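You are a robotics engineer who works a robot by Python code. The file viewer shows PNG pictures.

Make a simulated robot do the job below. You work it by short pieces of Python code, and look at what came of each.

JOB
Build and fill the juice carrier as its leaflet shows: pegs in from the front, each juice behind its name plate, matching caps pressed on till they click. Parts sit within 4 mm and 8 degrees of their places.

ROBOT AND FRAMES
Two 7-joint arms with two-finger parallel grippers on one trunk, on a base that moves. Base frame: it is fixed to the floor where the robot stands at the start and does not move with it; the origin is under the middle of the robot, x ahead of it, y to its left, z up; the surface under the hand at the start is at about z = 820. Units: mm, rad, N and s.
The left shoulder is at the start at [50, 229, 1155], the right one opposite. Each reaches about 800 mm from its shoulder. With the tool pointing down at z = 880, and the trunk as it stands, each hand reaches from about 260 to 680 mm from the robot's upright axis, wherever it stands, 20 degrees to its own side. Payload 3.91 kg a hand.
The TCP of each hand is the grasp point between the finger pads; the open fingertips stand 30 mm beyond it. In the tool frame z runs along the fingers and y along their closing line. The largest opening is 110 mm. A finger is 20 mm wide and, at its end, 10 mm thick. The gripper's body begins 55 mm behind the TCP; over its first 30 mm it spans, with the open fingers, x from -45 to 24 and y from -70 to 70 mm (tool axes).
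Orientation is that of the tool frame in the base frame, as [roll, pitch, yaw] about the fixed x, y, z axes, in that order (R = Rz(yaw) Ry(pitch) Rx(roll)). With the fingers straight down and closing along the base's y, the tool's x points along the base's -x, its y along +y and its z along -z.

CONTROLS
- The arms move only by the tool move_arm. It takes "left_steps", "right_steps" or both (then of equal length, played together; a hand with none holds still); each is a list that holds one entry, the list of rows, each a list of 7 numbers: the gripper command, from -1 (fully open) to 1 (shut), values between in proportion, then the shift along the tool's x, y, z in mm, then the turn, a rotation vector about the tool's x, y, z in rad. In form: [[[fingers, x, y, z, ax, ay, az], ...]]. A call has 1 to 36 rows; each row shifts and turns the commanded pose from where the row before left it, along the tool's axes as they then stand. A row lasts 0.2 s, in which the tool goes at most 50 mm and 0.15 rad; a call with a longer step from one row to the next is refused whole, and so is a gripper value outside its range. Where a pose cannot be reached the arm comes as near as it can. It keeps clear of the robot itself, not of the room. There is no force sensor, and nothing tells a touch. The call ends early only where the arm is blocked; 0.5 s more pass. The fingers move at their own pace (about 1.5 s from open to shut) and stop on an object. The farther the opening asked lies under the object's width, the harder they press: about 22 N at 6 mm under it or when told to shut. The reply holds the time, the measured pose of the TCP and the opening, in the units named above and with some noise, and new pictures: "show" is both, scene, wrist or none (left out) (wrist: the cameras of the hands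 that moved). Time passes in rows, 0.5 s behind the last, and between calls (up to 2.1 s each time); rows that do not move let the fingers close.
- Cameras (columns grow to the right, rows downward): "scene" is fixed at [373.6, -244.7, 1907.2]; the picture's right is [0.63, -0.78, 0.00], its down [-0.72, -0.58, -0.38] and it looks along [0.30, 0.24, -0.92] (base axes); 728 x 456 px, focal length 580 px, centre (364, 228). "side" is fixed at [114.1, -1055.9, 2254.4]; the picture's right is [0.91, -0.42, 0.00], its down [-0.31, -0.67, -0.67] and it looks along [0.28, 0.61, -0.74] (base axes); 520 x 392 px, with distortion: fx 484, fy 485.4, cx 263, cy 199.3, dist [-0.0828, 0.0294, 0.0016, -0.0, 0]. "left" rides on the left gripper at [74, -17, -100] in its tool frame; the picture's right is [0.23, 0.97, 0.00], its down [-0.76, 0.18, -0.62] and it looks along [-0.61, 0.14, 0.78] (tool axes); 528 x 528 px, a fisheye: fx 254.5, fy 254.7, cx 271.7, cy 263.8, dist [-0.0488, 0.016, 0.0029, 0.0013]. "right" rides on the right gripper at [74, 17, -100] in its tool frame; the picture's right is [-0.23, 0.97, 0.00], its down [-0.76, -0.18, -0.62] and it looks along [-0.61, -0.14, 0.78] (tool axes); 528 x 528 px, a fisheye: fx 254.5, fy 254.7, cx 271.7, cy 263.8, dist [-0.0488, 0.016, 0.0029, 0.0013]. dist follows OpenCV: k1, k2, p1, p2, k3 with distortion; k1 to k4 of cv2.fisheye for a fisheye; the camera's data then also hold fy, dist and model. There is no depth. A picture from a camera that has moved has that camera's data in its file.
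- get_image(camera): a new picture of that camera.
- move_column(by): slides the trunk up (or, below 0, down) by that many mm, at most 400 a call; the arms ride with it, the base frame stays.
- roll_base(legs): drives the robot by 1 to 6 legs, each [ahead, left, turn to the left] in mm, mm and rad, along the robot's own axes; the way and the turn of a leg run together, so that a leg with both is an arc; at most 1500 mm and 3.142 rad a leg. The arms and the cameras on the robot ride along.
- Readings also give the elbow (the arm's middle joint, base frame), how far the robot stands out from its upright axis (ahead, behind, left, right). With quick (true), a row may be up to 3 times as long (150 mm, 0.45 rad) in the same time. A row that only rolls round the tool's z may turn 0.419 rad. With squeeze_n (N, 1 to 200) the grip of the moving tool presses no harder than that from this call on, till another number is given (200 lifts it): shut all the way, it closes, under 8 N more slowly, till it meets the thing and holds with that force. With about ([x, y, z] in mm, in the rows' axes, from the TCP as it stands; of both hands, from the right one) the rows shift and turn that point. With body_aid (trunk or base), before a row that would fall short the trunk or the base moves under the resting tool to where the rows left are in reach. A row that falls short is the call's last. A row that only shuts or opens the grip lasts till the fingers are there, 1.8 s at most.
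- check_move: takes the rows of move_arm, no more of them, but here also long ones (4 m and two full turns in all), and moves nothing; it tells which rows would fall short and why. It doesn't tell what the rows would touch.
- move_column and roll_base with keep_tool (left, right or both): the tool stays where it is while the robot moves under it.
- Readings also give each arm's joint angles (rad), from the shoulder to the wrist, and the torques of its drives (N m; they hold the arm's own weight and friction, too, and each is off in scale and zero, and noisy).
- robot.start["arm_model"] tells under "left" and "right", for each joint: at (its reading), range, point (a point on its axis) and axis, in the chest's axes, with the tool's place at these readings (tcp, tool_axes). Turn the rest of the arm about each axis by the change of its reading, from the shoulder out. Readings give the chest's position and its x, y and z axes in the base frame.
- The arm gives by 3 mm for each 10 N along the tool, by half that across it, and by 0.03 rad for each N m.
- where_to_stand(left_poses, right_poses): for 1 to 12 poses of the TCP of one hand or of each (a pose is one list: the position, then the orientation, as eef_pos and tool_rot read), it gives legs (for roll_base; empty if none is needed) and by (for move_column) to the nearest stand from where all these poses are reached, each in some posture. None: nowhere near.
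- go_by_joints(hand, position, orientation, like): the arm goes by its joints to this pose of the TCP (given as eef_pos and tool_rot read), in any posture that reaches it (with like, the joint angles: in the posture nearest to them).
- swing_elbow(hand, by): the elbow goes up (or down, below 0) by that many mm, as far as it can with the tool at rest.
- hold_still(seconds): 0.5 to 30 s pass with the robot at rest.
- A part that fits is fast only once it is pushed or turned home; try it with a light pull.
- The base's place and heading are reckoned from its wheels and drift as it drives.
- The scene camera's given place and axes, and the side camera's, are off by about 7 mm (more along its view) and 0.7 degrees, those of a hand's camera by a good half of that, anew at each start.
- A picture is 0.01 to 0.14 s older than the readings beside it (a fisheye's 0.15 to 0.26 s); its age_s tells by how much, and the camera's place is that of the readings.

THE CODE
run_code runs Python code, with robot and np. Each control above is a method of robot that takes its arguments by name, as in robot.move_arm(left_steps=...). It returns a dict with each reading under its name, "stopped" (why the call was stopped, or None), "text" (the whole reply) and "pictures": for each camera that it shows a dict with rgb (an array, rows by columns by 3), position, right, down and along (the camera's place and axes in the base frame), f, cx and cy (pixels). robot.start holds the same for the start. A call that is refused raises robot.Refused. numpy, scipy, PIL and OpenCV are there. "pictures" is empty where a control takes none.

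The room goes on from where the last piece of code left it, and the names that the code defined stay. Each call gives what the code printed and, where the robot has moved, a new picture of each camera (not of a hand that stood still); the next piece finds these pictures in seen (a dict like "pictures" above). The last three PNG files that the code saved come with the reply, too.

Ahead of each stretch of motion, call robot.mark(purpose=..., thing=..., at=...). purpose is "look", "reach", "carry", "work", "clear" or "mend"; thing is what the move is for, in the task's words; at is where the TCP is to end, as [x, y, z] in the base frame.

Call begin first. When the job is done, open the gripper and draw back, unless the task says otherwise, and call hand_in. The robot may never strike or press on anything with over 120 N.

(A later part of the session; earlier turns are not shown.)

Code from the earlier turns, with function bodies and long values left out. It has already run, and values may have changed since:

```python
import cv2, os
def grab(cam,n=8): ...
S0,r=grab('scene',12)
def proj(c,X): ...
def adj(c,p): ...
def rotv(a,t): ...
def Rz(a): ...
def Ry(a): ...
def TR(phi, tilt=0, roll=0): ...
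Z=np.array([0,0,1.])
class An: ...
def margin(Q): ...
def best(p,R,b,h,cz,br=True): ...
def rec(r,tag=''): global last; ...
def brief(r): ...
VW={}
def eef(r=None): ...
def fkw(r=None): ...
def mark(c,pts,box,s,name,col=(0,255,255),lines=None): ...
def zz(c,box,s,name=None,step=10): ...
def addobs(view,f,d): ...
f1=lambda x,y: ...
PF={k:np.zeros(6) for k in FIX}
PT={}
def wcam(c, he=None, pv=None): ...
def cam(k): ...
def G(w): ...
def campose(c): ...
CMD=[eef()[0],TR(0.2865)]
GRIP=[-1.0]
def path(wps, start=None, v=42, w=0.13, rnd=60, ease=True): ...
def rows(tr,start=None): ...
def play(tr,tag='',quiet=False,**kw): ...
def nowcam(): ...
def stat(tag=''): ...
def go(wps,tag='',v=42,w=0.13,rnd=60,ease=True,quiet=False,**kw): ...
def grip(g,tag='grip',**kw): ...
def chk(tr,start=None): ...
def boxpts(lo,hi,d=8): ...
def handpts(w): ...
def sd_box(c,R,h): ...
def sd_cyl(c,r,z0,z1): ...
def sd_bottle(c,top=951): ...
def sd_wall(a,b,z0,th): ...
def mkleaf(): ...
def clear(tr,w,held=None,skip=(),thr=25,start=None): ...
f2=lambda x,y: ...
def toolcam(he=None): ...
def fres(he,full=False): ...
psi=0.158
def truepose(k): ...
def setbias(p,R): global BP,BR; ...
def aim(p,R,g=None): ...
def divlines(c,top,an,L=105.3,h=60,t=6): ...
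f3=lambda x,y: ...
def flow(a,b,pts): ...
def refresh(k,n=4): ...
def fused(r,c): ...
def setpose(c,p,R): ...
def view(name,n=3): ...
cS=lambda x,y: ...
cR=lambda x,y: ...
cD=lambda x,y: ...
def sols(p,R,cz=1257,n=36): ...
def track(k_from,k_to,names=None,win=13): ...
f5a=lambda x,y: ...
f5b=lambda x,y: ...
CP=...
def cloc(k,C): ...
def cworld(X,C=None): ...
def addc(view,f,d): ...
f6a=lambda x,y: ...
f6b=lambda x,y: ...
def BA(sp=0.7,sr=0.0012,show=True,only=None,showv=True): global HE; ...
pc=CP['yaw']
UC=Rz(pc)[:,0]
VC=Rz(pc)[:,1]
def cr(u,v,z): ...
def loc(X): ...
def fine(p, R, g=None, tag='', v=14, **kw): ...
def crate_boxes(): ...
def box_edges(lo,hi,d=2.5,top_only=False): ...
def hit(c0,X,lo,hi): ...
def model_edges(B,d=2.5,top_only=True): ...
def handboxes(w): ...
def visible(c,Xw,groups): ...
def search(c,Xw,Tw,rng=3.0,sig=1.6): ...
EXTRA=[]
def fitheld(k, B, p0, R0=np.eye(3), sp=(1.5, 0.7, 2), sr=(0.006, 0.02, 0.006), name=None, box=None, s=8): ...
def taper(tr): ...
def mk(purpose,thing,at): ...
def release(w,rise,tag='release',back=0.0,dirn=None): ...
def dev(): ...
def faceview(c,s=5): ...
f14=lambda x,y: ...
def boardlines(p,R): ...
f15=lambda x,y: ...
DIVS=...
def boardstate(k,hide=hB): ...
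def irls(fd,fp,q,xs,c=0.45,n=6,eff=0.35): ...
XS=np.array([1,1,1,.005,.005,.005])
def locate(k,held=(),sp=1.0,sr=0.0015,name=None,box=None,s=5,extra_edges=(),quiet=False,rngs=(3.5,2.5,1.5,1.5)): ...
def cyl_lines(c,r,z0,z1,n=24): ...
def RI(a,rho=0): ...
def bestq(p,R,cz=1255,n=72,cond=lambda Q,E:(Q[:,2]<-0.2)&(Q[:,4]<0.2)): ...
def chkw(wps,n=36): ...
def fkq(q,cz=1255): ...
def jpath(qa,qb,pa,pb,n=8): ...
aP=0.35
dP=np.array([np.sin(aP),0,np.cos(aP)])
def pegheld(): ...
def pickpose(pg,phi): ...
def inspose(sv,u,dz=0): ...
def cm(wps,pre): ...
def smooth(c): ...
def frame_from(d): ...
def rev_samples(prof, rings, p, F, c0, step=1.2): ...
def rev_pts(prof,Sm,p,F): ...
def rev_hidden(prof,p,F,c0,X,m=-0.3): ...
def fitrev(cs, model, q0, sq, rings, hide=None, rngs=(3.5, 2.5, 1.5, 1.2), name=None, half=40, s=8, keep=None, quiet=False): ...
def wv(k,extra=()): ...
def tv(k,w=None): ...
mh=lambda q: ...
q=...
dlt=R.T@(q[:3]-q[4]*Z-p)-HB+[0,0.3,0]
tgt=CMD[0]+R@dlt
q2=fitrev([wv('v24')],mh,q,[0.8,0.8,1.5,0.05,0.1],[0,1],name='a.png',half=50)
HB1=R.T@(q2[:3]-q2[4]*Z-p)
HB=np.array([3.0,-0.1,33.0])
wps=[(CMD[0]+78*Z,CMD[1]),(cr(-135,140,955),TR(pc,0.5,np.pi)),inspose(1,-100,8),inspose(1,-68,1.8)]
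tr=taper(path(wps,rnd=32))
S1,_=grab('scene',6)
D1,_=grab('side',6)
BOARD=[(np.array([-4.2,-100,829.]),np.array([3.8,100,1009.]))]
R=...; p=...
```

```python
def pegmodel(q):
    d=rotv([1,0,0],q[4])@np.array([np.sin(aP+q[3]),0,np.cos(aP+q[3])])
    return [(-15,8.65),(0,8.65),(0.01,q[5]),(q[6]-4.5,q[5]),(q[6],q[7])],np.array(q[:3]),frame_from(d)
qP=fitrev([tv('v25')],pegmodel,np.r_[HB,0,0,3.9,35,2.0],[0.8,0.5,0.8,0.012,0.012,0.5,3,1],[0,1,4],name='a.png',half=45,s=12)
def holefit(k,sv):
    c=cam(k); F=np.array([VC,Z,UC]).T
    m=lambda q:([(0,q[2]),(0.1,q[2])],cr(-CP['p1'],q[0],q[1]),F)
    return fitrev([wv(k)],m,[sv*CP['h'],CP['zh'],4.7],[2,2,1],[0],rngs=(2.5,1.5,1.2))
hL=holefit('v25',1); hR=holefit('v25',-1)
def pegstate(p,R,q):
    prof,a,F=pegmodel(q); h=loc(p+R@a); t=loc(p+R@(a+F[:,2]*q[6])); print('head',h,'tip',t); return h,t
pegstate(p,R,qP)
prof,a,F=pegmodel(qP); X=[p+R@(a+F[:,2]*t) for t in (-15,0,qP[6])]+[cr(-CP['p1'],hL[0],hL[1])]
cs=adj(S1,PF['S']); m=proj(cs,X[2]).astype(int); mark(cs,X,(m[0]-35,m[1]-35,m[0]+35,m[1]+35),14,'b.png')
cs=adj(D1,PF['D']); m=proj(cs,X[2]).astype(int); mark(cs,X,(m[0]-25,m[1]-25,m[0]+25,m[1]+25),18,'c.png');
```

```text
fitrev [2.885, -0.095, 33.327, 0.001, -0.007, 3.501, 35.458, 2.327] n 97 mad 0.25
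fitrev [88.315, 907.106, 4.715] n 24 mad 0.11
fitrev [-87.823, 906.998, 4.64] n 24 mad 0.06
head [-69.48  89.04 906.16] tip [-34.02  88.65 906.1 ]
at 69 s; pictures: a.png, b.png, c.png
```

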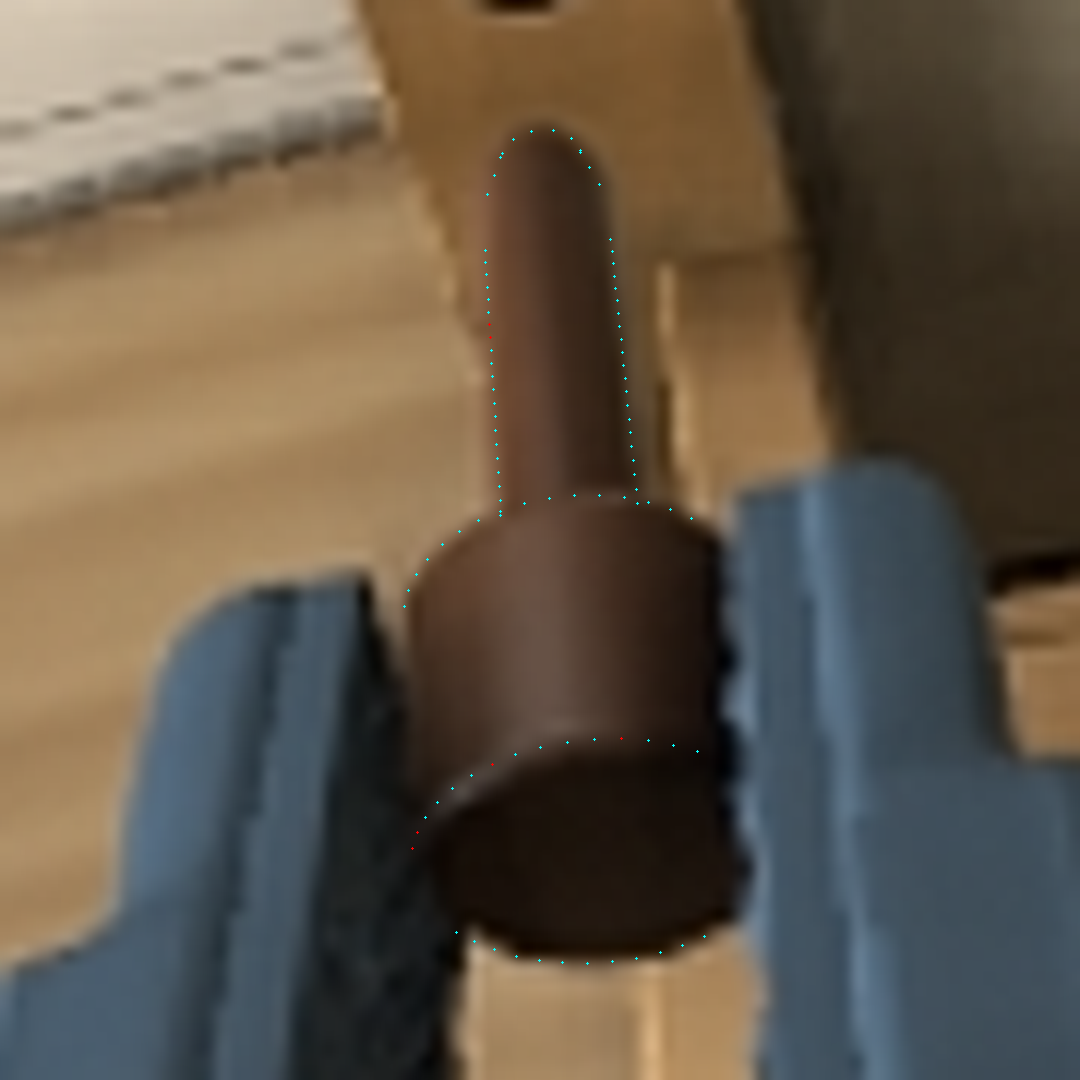

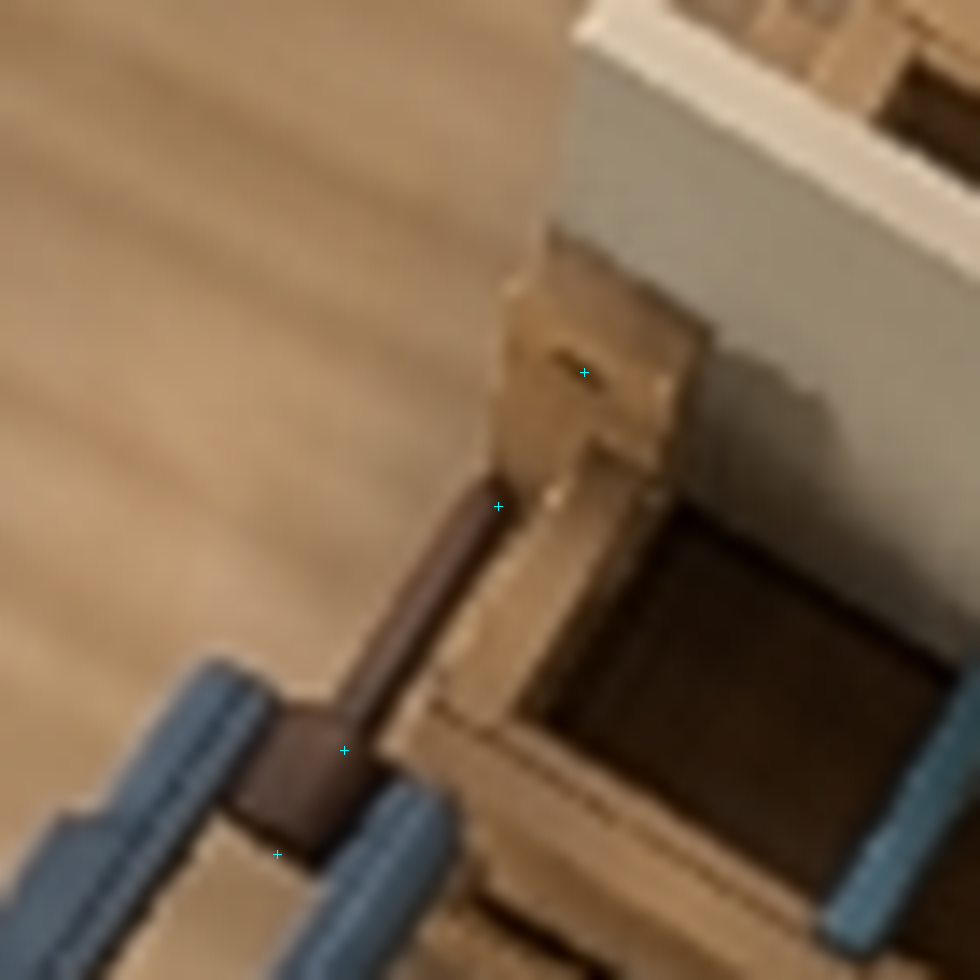

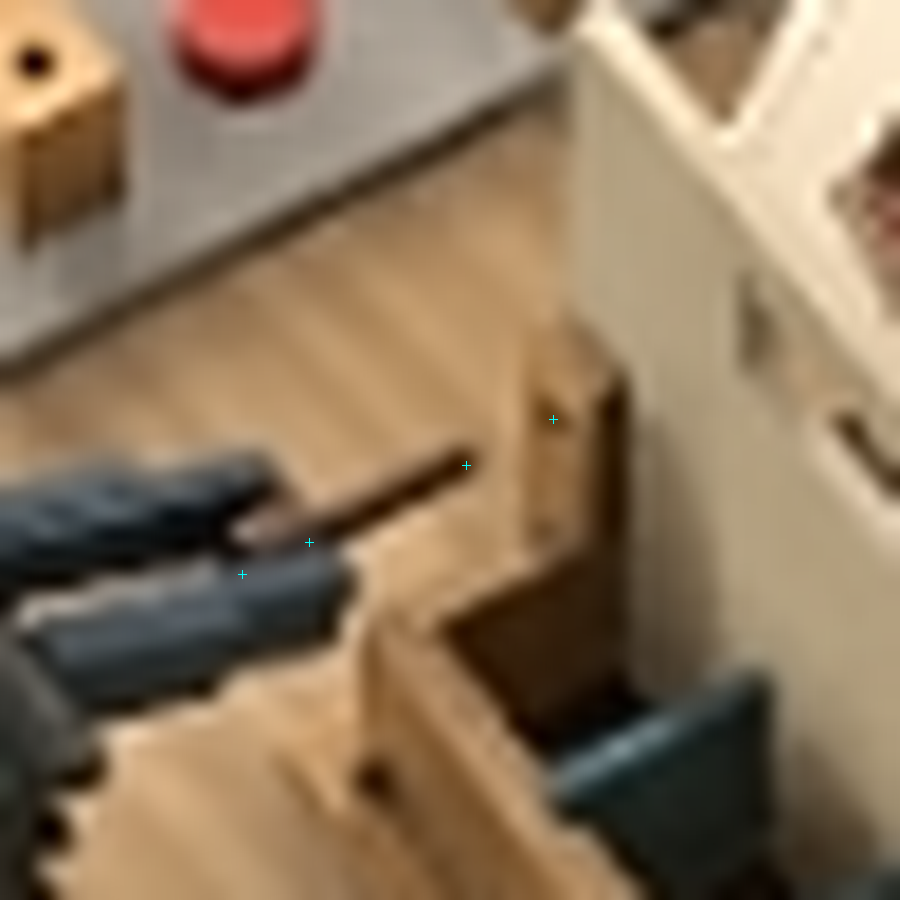

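```python
fine(CMD[0]+15*UC-0.75*VC+1.3*Z,Rz(0.007)@CMD[1],tag='to hole',v=8)
hP=[(np.array([-8,-10,15.]),np.array([22,10,72.]))]
view('v26'); p,R=locate('v26',hP,extra_edges=DIVS+BOARD); pegstate(p,R,qP)
zz(VW['v26'],(225,130,305,260),9,'b.png');
```

```text
to hole t=69.8 cmd [ 511.13 -142.35  918.92] read-cmd [ 0.87  1.25 -0.72] [-0.1   0.03 -0.1 ] cam-cmd [-0.92  0.79 -1.19] [-0.11  0.04 -0.12] w 16.4
    q [-0.74 -0.05  0.97  2.01 -1.45  0.76 -1.27] tau [-5.19  3.34  2.88  5.67  0.64 -0.36  0.03] elbow [92.2, 11.8, 1016.5] chest z 1254.0
locate v26 n 572 mad 0.35 corr [-1.83  0.59 -1.75] [ 0.02  0.04 -0.02] tool in crate [-86.44  89.21 916.13]
head [-54.16  89.44 907.36] tip [-18.71  89.36 907.32]
at 70 s; pictures: scene, right, side, b.png
```

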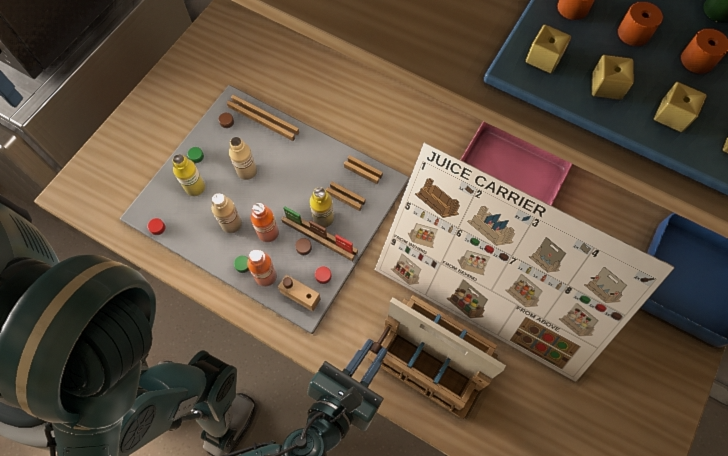

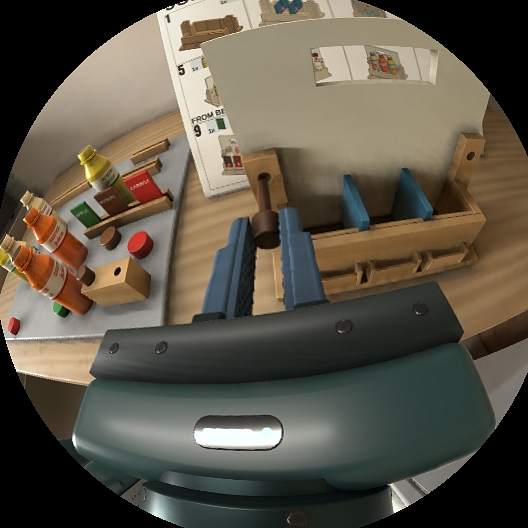

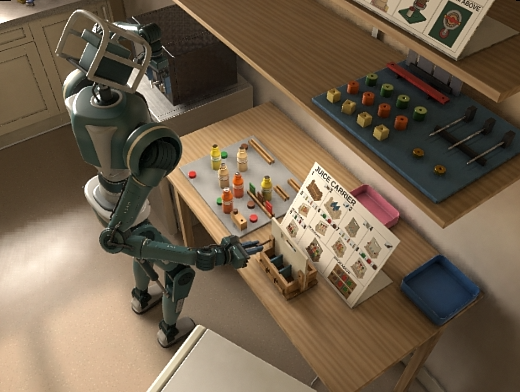

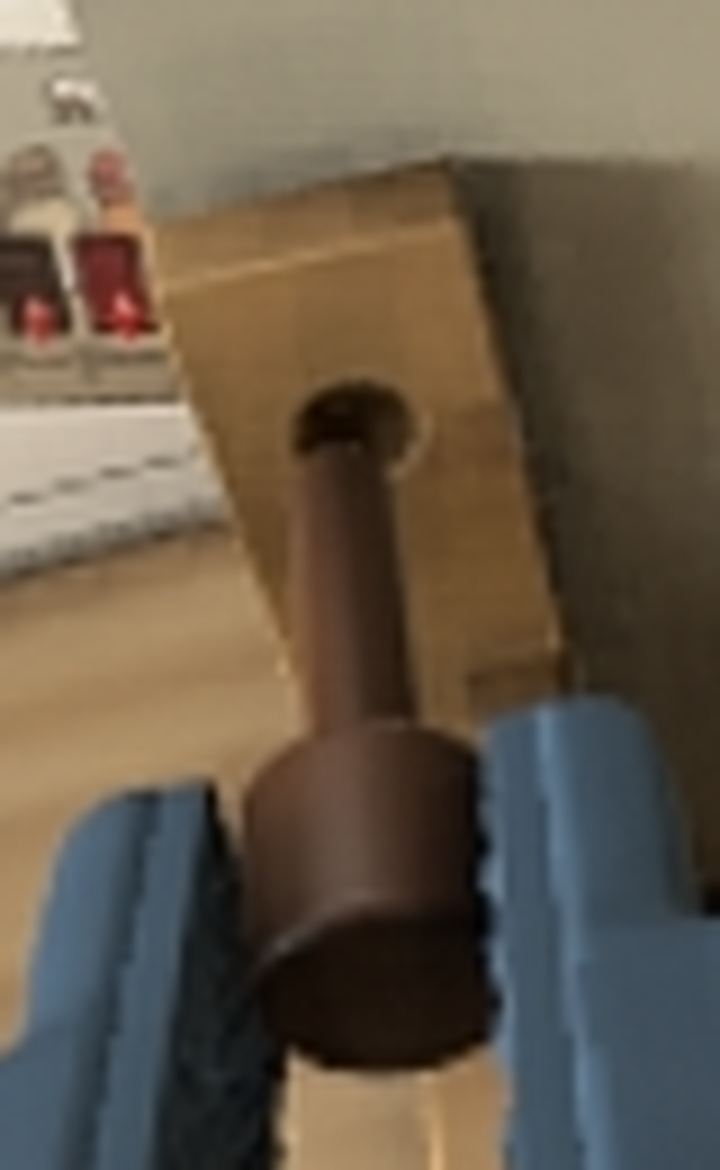

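```python
mk('work','first peg',inspose(1,-14.2)[0])
p1=CMD[0]-1.15*VC-0.3*Z
play([(p1+t*UC,CMD[1],1) for t in (1,4,8,12,16,18.5,19)],'peg in')
view('v27'); p,R=locate('v27',hP,extra_edges=DIVS+BOARD); pegstate(p,R,qP)
def crate_moved(n=4):
    s,_=grab('scene',n); pts=np.array([cS(200,657),cS(975,1130),cS(975,1235),cS(1277,592),cS(660,1020),cS(432,875)])
    print('crate px shift',flow(S0,s,pts).round(2).tolist()); return s
crate_moved(); zz(VW['v27'],(225,130,305,260),9,'b.png');
```

```text
peg in t=71.8 cmd [ 530.13 -141.18  918.62] read-cmd [0.07 2.28 0.08] [-0.13  0.03 -0.21] cam-cmd [-0.29  2.23 -1.29] [ 0.02  0.01 -0.06] w 16.4
    q [-0.72 -0.01  0.94  2.   -1.51  0.73 -1.22] tau [-4.65  3.81  3.23  5.24  0.72 -0.27 -0.04] elbow [102.4, 3.5, 1010.8] chest z 1254.0
locate v27 n 499 mad 0.40 corr [-0.81  0.04 -1.91] [-0.01  0.02 -0.05] tool in crate [-66.44  88.36 916.06]
head [-34.16  88.57 907.3 ] tip [  1.3   88.48 907.28]
crate px shift [[-3.47, -24.28], [-0.05, -0.56], [-1.39, 2.15], [-1.06, -0.51], [-73.15, -18.72], [-75.36, -16.72]]
at 72 s; pictures: scene, right, side, b.png
```

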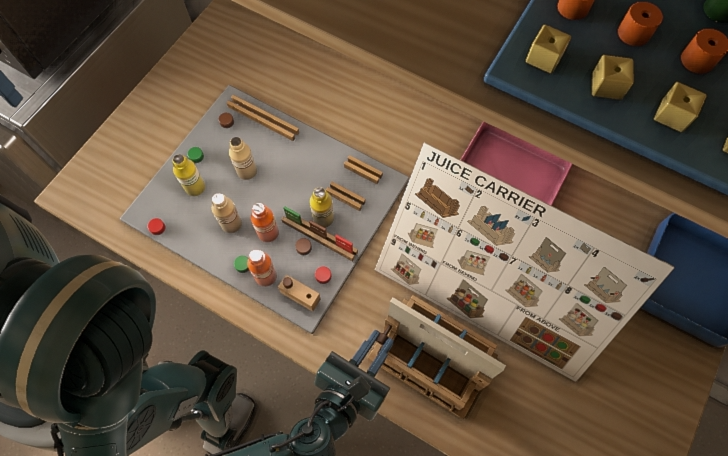

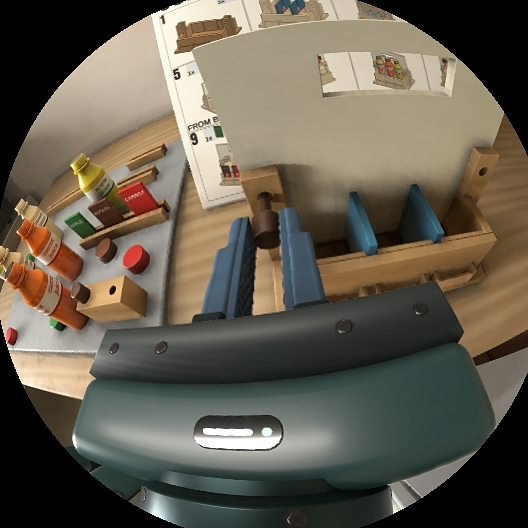

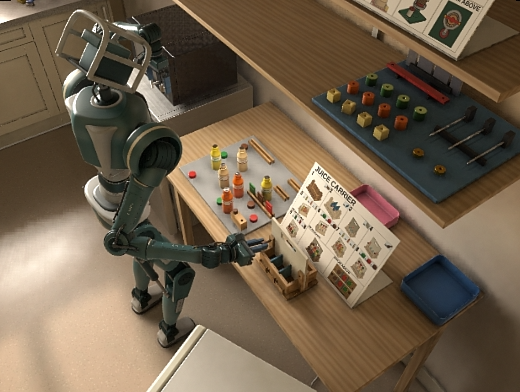

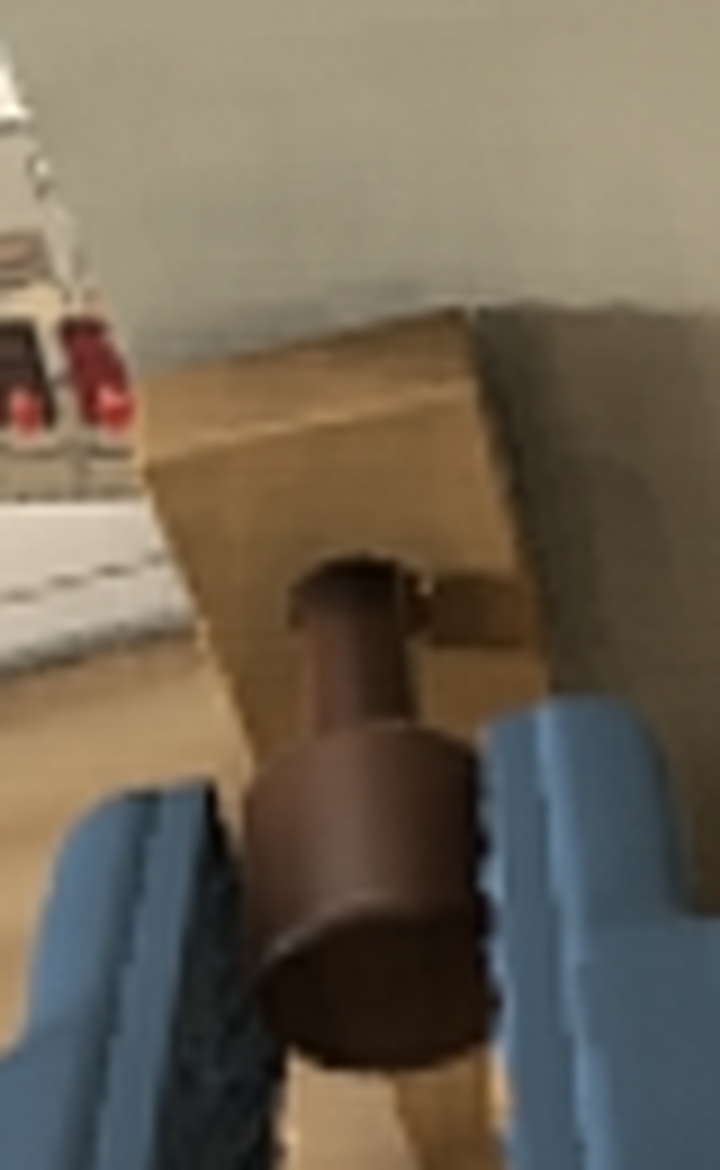

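```python
def flow0(a,b,pts):
    ga=cv2.cvtColor(a['rgb'],cv2.COLOR_RGB2GRAY); gb=cv2.cvtColor(b['rgb'],cv2.COLOR_RGB2GRAY)
    q,st,e=cv2.calcOpticalFlowPyrLK(ga,gb,np.float32(pts).reshape(-1,1,2),None,winSize=(9,9),maxLevel=0); return q.reshape(-1,2)-pts
def crate_moved(ref=None,n=4):
    s,_=grab('scene',n); pts=np.array([cS(975,1130),cS(1277,592),cS(660,1020),(390,298),(505,365)])
    print('crate px shift',flow0(ref or S1,s,pts).round(2).tolist()); return s
play([(CMD[0]+t*UC,CMD[1],1) for t in (3,8,13,17,19.5,20.5,20.6)],'peg home')
view('v28'); p,R=locate('v28',hP,extra_edges=DIVS+BOARD); pegstate(p,R,qP)
s=crate_moved(); zz(VW['v28'],(215,150,315,270),9,'b.png'); zz(s,(355,285,425,365),12,'a.png');
```

```text
peg home t=73.2 cmd [ 550.57 -138.66  918.62] read-cmd [-0.37  1.06  0.58] [-0.14  0.2  -0.15] cam-cmd [-0.56  1.82 -2.07] [-0.11  0.11 -0.2 ] w 16.4
    q [-0.68  0.03  0.91  1.99 -1.57  0.7  -1.15] tau [-4.11  3.42  2.55  6.1   0.68 -0.39  0.02] elbow [115.8, -3.4, 1007.1] chest z 1254.0
locate v28 n 349 mad 0.27 corr [-1.13 -0.12 -1.8 ] [ 0.02  0.03 -0.  ] tool in crate [-46.65  87.82 916.  ]
head [-14.39  88.04 907.18] tip [ 21.07  87.95 907.09]
crate px shift [[0.09, -0.59], [-0.0, 0.01], [-0.04, -0.01], [0.04, -0.01], [-0.04, -0.02]]
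at 73 s; pictures: scene, right, side, b.png, a.png
```

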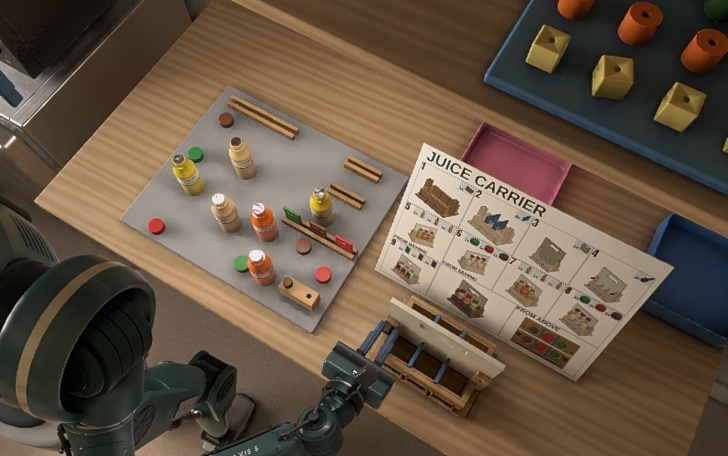

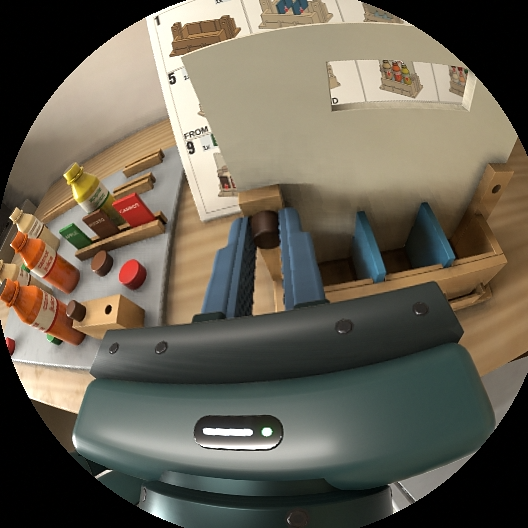

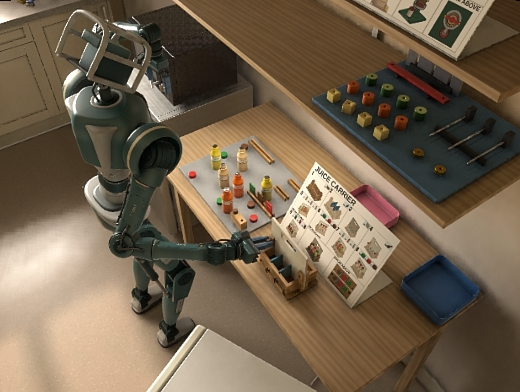

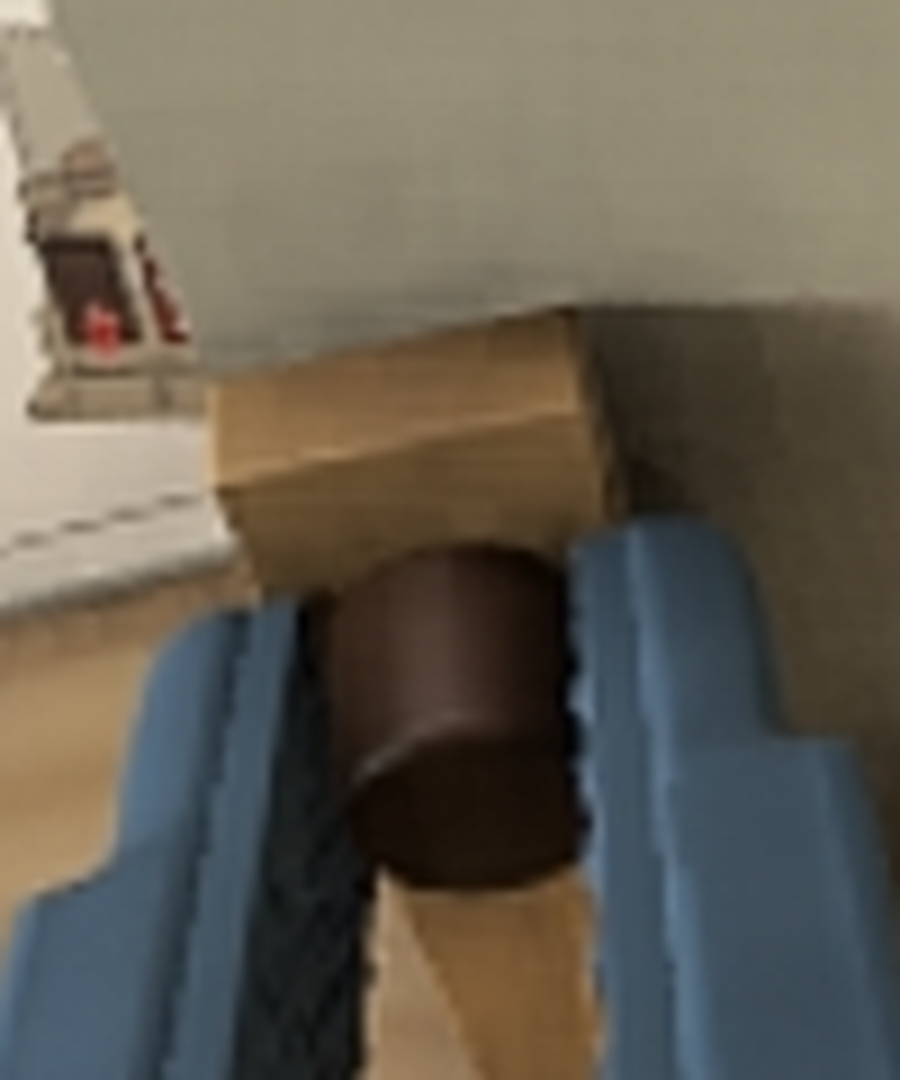

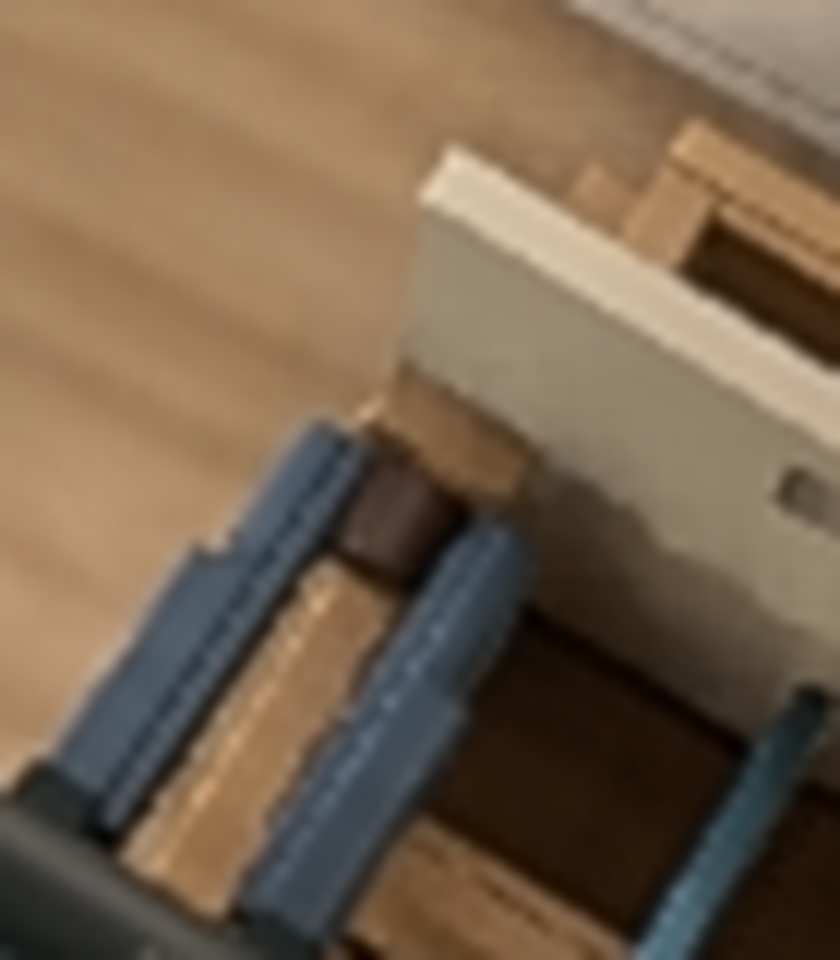

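```python
play([(CMD[0]+t*UC,CMD[1],1) for t in (1.5,3,3)],'peg press')
view('v29'); p,R=locate('v29',hP,extra_edges=DIVS+BOARD); pegstate(p,R,qP)
s=crate_moved()
print(flow0(VW['v28'],VW['v29'],np.array([(276,184.5),(238.5,203.5),(496,187),(330,61),(268,248)])))
```

```text
peg press t=73.9 cmd [ 553.55 -138.29  918.62] read-cmd [-1.05  1.99  1.28] [-0.17  0.02 -0.2 ] cam-cmd [-2.36  2.57 -0.25] [-0.11  0.01 -0.19] w 16.4
    q [-0.68  0.03  0.91  2.   -1.58  0.69 -1.15] tau [-2.65  4.43  2.33  5.86  0.66 -0.33  0.01] elbow [116.2, -6.7, 1007.2] chest z 1254.0
locate v29 n 365 mad 0.30 corr [-2.36 -1.11 -2.49] [-0.05  0.06  0.02] tool in crate [-46.08  87.86 916.33]
head [-13.8   88.07 907.56] tip [ 21.65  87.97 907.51]
crate px shift [[-0.47, -0.92], [0.3, 0.18], [-0.44, -1.06], [0.64, -1.32], [-0.25, -0.13]]
[[ 0.56  0.89]
 [ 0.45  0.52]
 [ 0.16  1.2 ]
 [ 0.21  0.69]
 [ 0.09 -0.29]]
at 74 s; pictures: scene, side
```

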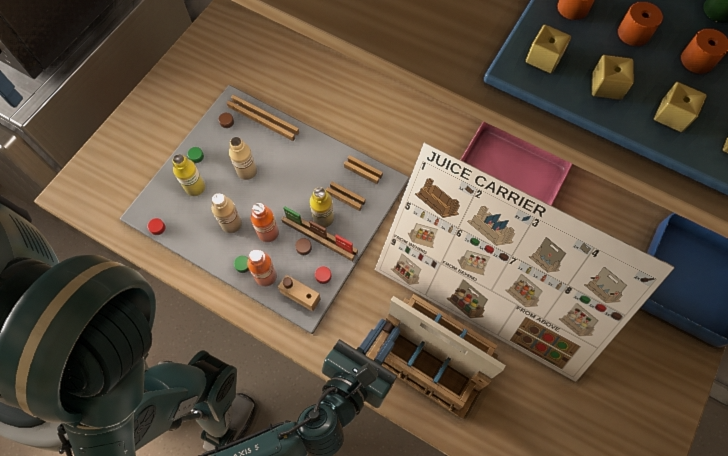

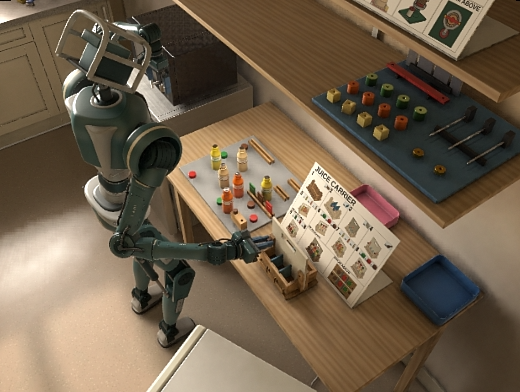

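```python
mk('clear','first peg',CMD[0]-45*UC)
release(28,42,back=1.0,dirn=-UC)
PT['peg2']=q[:3].copy()
q1=fitrev([wv(k) for k in ('v2','v4','v5','v25')],mh,np.r_[PT['peg1']+[0.6,0,1.3],8.65,14.6],[2,2,2,0.1,0.3],[0,1],name='a.png',half=25,s=10)
phiB=psi-np.pi-0.9; HB=np.array([3.46,0,33.97])
Rk=TR(phiB,aP); g=np.r_[q1[:2],871.3]-Rk@HB
wps=[(cr(-135,130,965),TR(pc,0.6,np.pi)),(g+[0,-45,105],TR(phiB+0.25,aP*0.6)),aim(g+65*Z,Rk),aim(g+8*Z,Rk)]
tr=taper(path(wps,rnd=40)); clear(tr,28,thr=30); chk(tr)
```

```text
fitrev [530.065, 64.843, 885.086, 8.62, 14.857] n 379 mad 0.17
rows 20 near: {'fing/crate': (21.7, 0), 'fing/or1top': (13.6, 16), 'fing/pegs': (12.1, 19)}
check: right hand would fall short: row 7, 8, 9, 10, 11, 12, 13, 14 (row 7: joint 4 at its end (1 is at the shoulder); short by 11.0 mm and 0.07 rad; another posture of the arm reaches the last pose; with body_aid the robot looks for a place from which the rows are in reach)
at 76 s; pictures: scene, right, side, a.png
```

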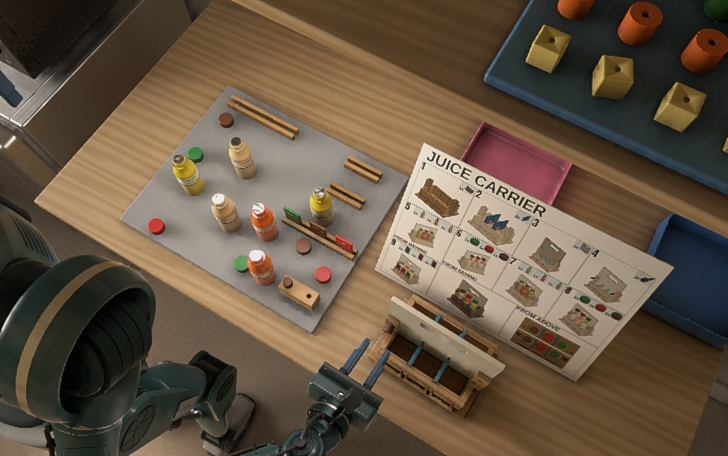

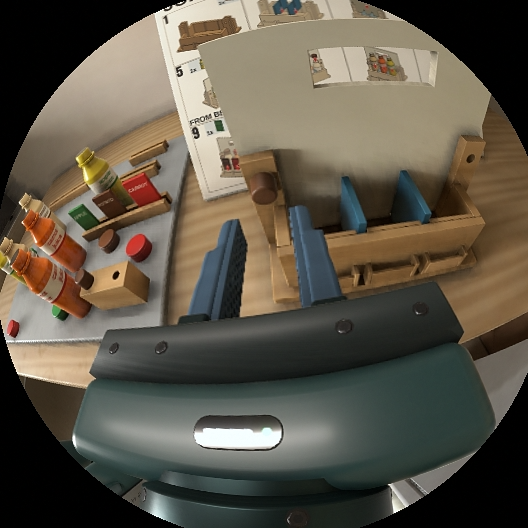

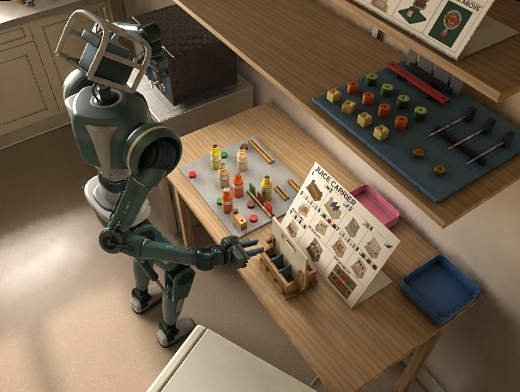

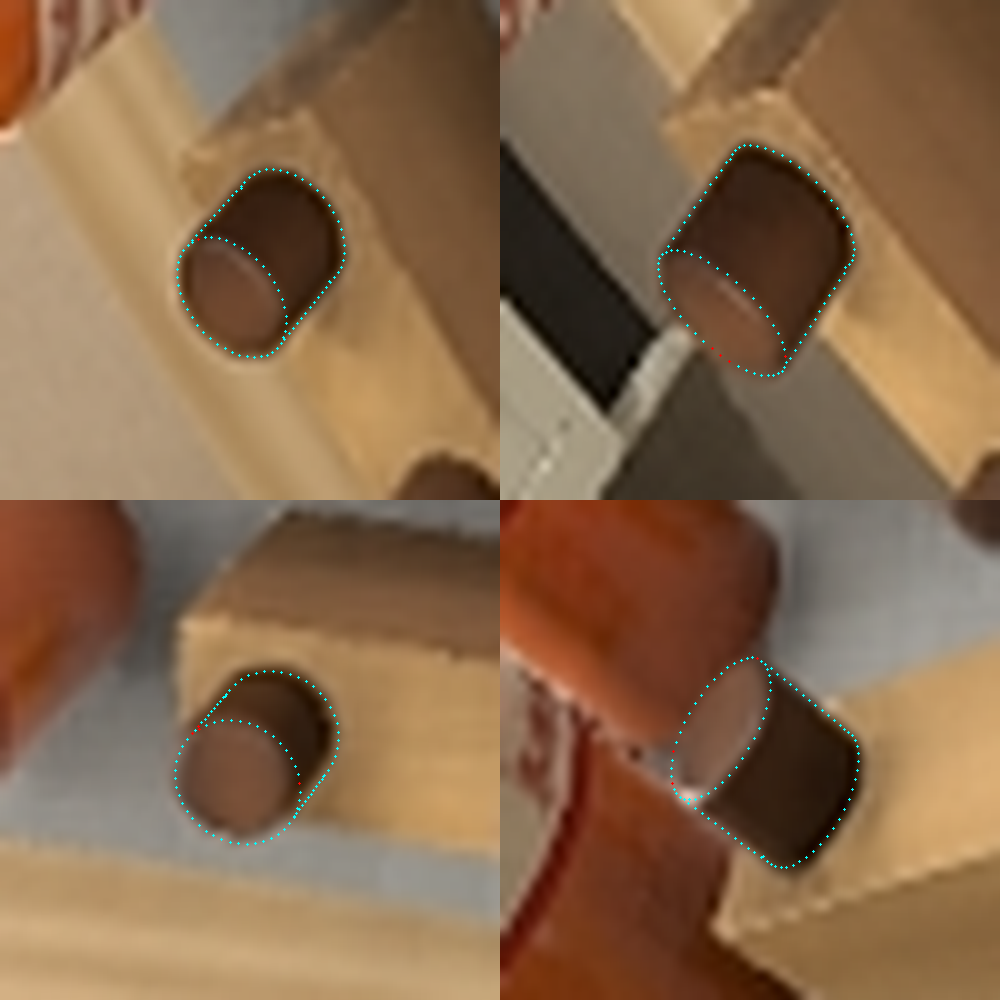

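```python
view('v30')
def recrate(k,qexp,held=(),edges=None,sp=(3,3,0.02)):
    # fit the crate's place in this view; qexp is the camera correction known to hold here
    B=crate_boxes()+list(DIVS+BOARD if edges is None else edges); P,T=model_edges(B); c0=VW[k]; smooth(c0); q0=np.r_[CP['x'],CP['y'],CP['yaw'],qexp]; q=q0.copy()
    fr=lambda q:(np.array([q[0],q[1],0]),Rz(q[2])); W=lambda q,X:X@Rz(q[2]).T+[q[0],q[1],0]
    ok=visible(wcam(c0),W(q,P),[(fr(q),B,-0.25),(fr(q),EXTRA,2),(c0['tool'],handboxes(c0['read']['right_gripper_width']),1),(c0['tool'],held,2)]); P=P[ok]; T=T[ok]
    for rng in (5,3.5,2.5,1.5,1.5):
        uv,n,w=search(wcam(c0,None,q[3:]),W(q,P),T@Rz(q[2]).T,rng,rng/1.5)
        q=irls(lambda q:w*((proj(wcam(c0,None,q[3:]),W(q,P))-uv)*n).sum(1),lambda q:(q-q0)/np.r_[sp,0.5,0.5,0.7,[0.001]*3],q,np.r_[1,1,.005,XS])
    print('crate',q[:2],round(q[2],4),'change',q[:2]-q0[:2],np.degrees(q[2]-q0[2]),'cam',q[3:6],'mad %.2f'%np.median(np.abs(((proj(wcam(c0,None,q[3:]),W(q,P))-uv)*n).sum(1)[w>0.3])))
    return q
qa=recrate('v26',[-1.4,0,-1.7,0,0,0],hP); qb=recrate('v30',[-1.4,0,-1.7,0,0,0],[(np.array([-5,-12,50.]),np.array([40,12,80.]))])
for via in [(-110,140,935,0.4),(-120,120,930,0.5),(-110,170,930,0.3),(-115,110,935,0.2)]:
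  for v2_ in ([10,-45,80],[25,-40,70]):
    wps=[(cr(*via[:3]),TR(pc,via[3],np.pi)),(g+v2_,TR(phiB+0.3,aP)),aim(g+45*Z,Rk),aim(g+8*Z,Rk)]
    tr=taper(path(wps,rnd=40)); print(via,v2_); clear(tr,28,thr=22); chk(tr)
```

```text
crate [ 606.71 -219.31] 0.1238 change [ 0.51 -0.53] 0.07799311611765071 cam [-1.41  0.01 -1.81] mad 0.34
crate [ 604.08 -218.17] 0.1103 change [-2.12  0.61] -0.697367137047172 cam [-1.34 -0.02 -1.05] mad 0.38
(-110, 140, 935, 0.4) [10, -45, 80]
rows 20 near: {'fing/crate': (19.8, 0), 'fing/or1top': (13.6, 16), 'fing/pegs': (12.1, 19)}
check: every row is in reach
(-110, 140, 935, 0.4) [25, -40, 70]
rows 20 near: {'fing/crate': (19.8, 0), 'fing/or1top': (13.6, 16), 'fing/pegs': (12.1, 19)}
check: every row is in reach
(-120, 120, 930, 0.5) [10, -45, 80]
rows 20 near: {'fing/crate': (19.6, 0), 'fing/or1top': (13.6, 16), 'fing/pegs': (12.1, 19)}
check: every row is in reach
(-120, 120, 930, 0.5) [25, -40, 70]
rows 20 near: {'fing/crate': (19.6, 0), 'fing/or1top': (13.6, 16), 'fing/pegs': (12.1, 19)}
check: every row is in reach
(-110, 170, 930, 0.3) [10, -45, 80]
rows 21 near: {'fing/crate': (19.1, 1), 'fing/or1top': (13.6, 17), 'fing/pegs': (12.1, 20)}
check: every row is in reach
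(-110, 170, 930, 0.3) [25, -40, 70]
rows 21 near: {'fing/crate': (19.1, 1), 'fing/or1top': (13.6, 17), 'fing/pegs': (12.1, 20)}
check: every row is in reach
(-115, 110, 935, 0.2) [10, -45, 80]
rows 21 near: {'fing/crate': (19.5, 0), 'fing/or1top': (13.6, 17), 'fing/pegs': (12.1, 20)}
check: every row is in reach
(-115, 110, 935, 0.2) [25, -40, 70]
rows 21 near: {'fing/crate': (19.5, 0), 'fing/or1top': (13.6, 17), 'fing/pegs': (12.1, 20)}
check: every row is in reach
at 76 s; pictures: scene, side
```

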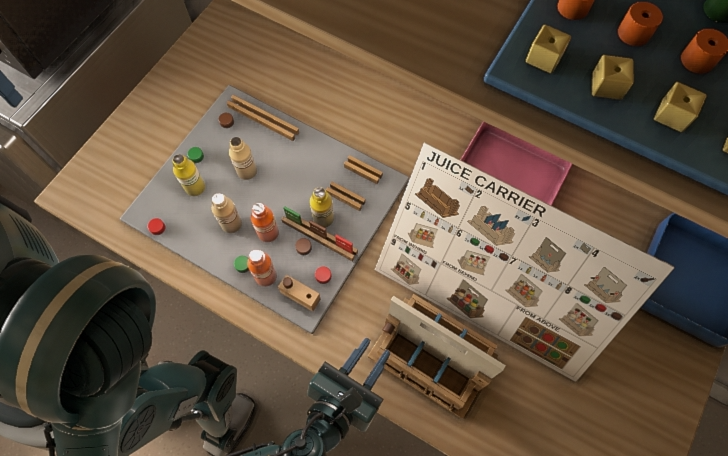

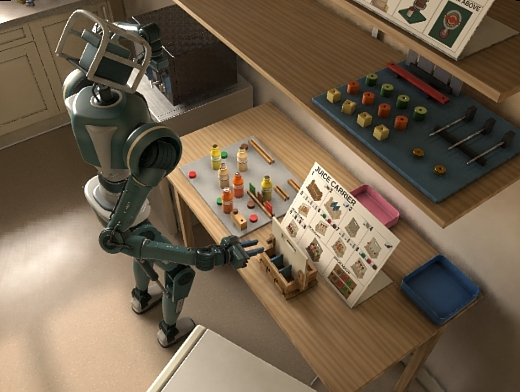

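```python
mk('reach','second peg',g)
wps=[(cr(-120,130,935),TR(pc,0.45,np.pi)),(g+[10,-45,80],TR(phiB+0.3,aP)),aim(g+45*Z,Rk),aim(g+8*Z,Rk)]
tr=taper(path(wps,rnd=40)); chk(tr); play(tr,'over peg 2')
```

```text
check: every row is in reach
over peg 2 t=79.6 cmd [536.55  58.17 912.7 ] read-cmd [-0.05  2.03 -0.1 ] [ 0.1  -0.02 -0.03] cam-cmd [-0.01  3.68  0.44] [ 0.07 -0.03 -0.01] w 28.0
    q [-0.13  1.03 -0.14  2.07 -1.82  1.62  1.54] tau [ 4.34  7.8   4.65  2.85  0.41 -0.07 -0.03] elbow [359.4, -185.1, 1092.2] chest z 1254.5
at 80 s; pictures: scene, right, side
```

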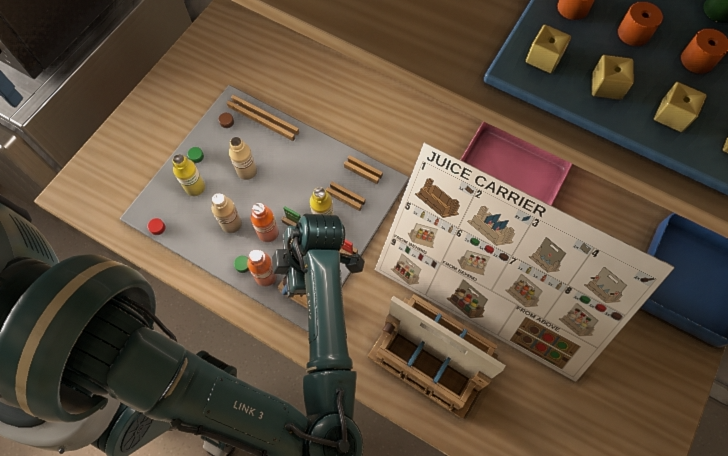

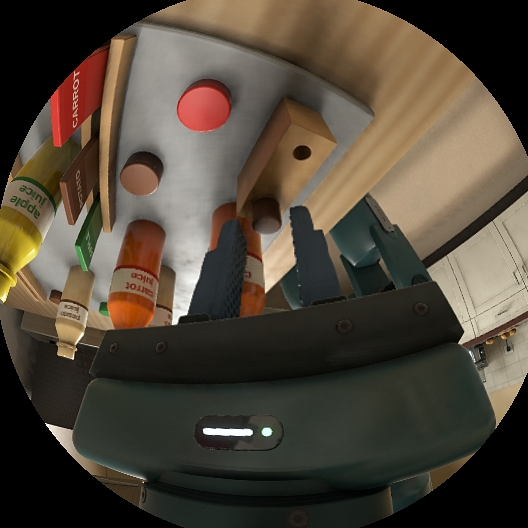

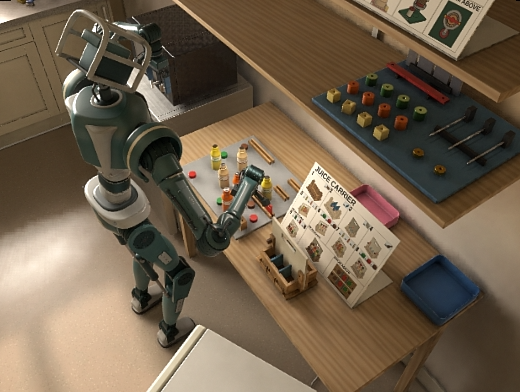

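```python
view('v31'); p,R=truepose('v31')
q2=fitrev([wv('v31')],mh,np.r_[q1[:2],885.8,8.65,14.6],[1.2,1.2,0.8,0.05,0.1],[0,1],name='a.png',half=40)
print(R.T@(q2[:3]-q2[4]*Z-p),'wanted',HB+8*dP)
def scenecrate(s,edges=None,hide=(),name=None):
    c=adj(s,PF['S']); smooth(c); B=crate_boxes()+list(DIVS+BOARD if edges is None else edges); P,T=model_edges(B); q=np.r_[CP['x'],CP['y'],CP['yaw']]; q0=q.copy()
    W=lambda q,X:X@Rz(q[2]).T+[q[0],q[1],0]; ok=np.ones(len(P),bool); c0=loc(c['position'])
    for lo,hi in B: ok&=~hit(c0,P,lo+0.25,hi-0.25)
    for lo,hi in hide: ok&=~hit(c0,P,lo,hi)
    P=P[ok];T=T[ok]
    for rng in (2.5,1.5,1.2,1.2):
        uv,n,w=search(c,W(q,P),T@Rz(q[2]).T,rng,rng/1.5)
        q=irls(lambda q:w*((proj(c,W(q,P))-uv)*n).sum(1),lambda q:(q-q0)/[10,10,0.1],q,np.r_[1,1,.005])
    print('scene crate',q[:2],round(q[2],4))
    if name: mark(c,W(q,P)[::3],(355,280,520,430),8,name)
    return q
S2,_=grab('scene',6)
qs0=scenecrate(S0,edges=[]); qs1=scenecrate(S1); qs2=scenecrate(S2)
zz(S2,(355,280,520,430),8,'b.png');
```

```text
fitrev [530.84, 65.658, 884.761, 8.607, 14.585] n 95 mad 0.19
[ 7.09  0.35 42.52] wanted [ 6.2   0.   41.48]
scene crate [ 606.01 -219.11] 0.1211
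scene crate [ 606.41 -218.88] 0.122
scene crate [ 607.6 -218.2] 0.1088
at 80 s; pictures: a.png, b.png
```

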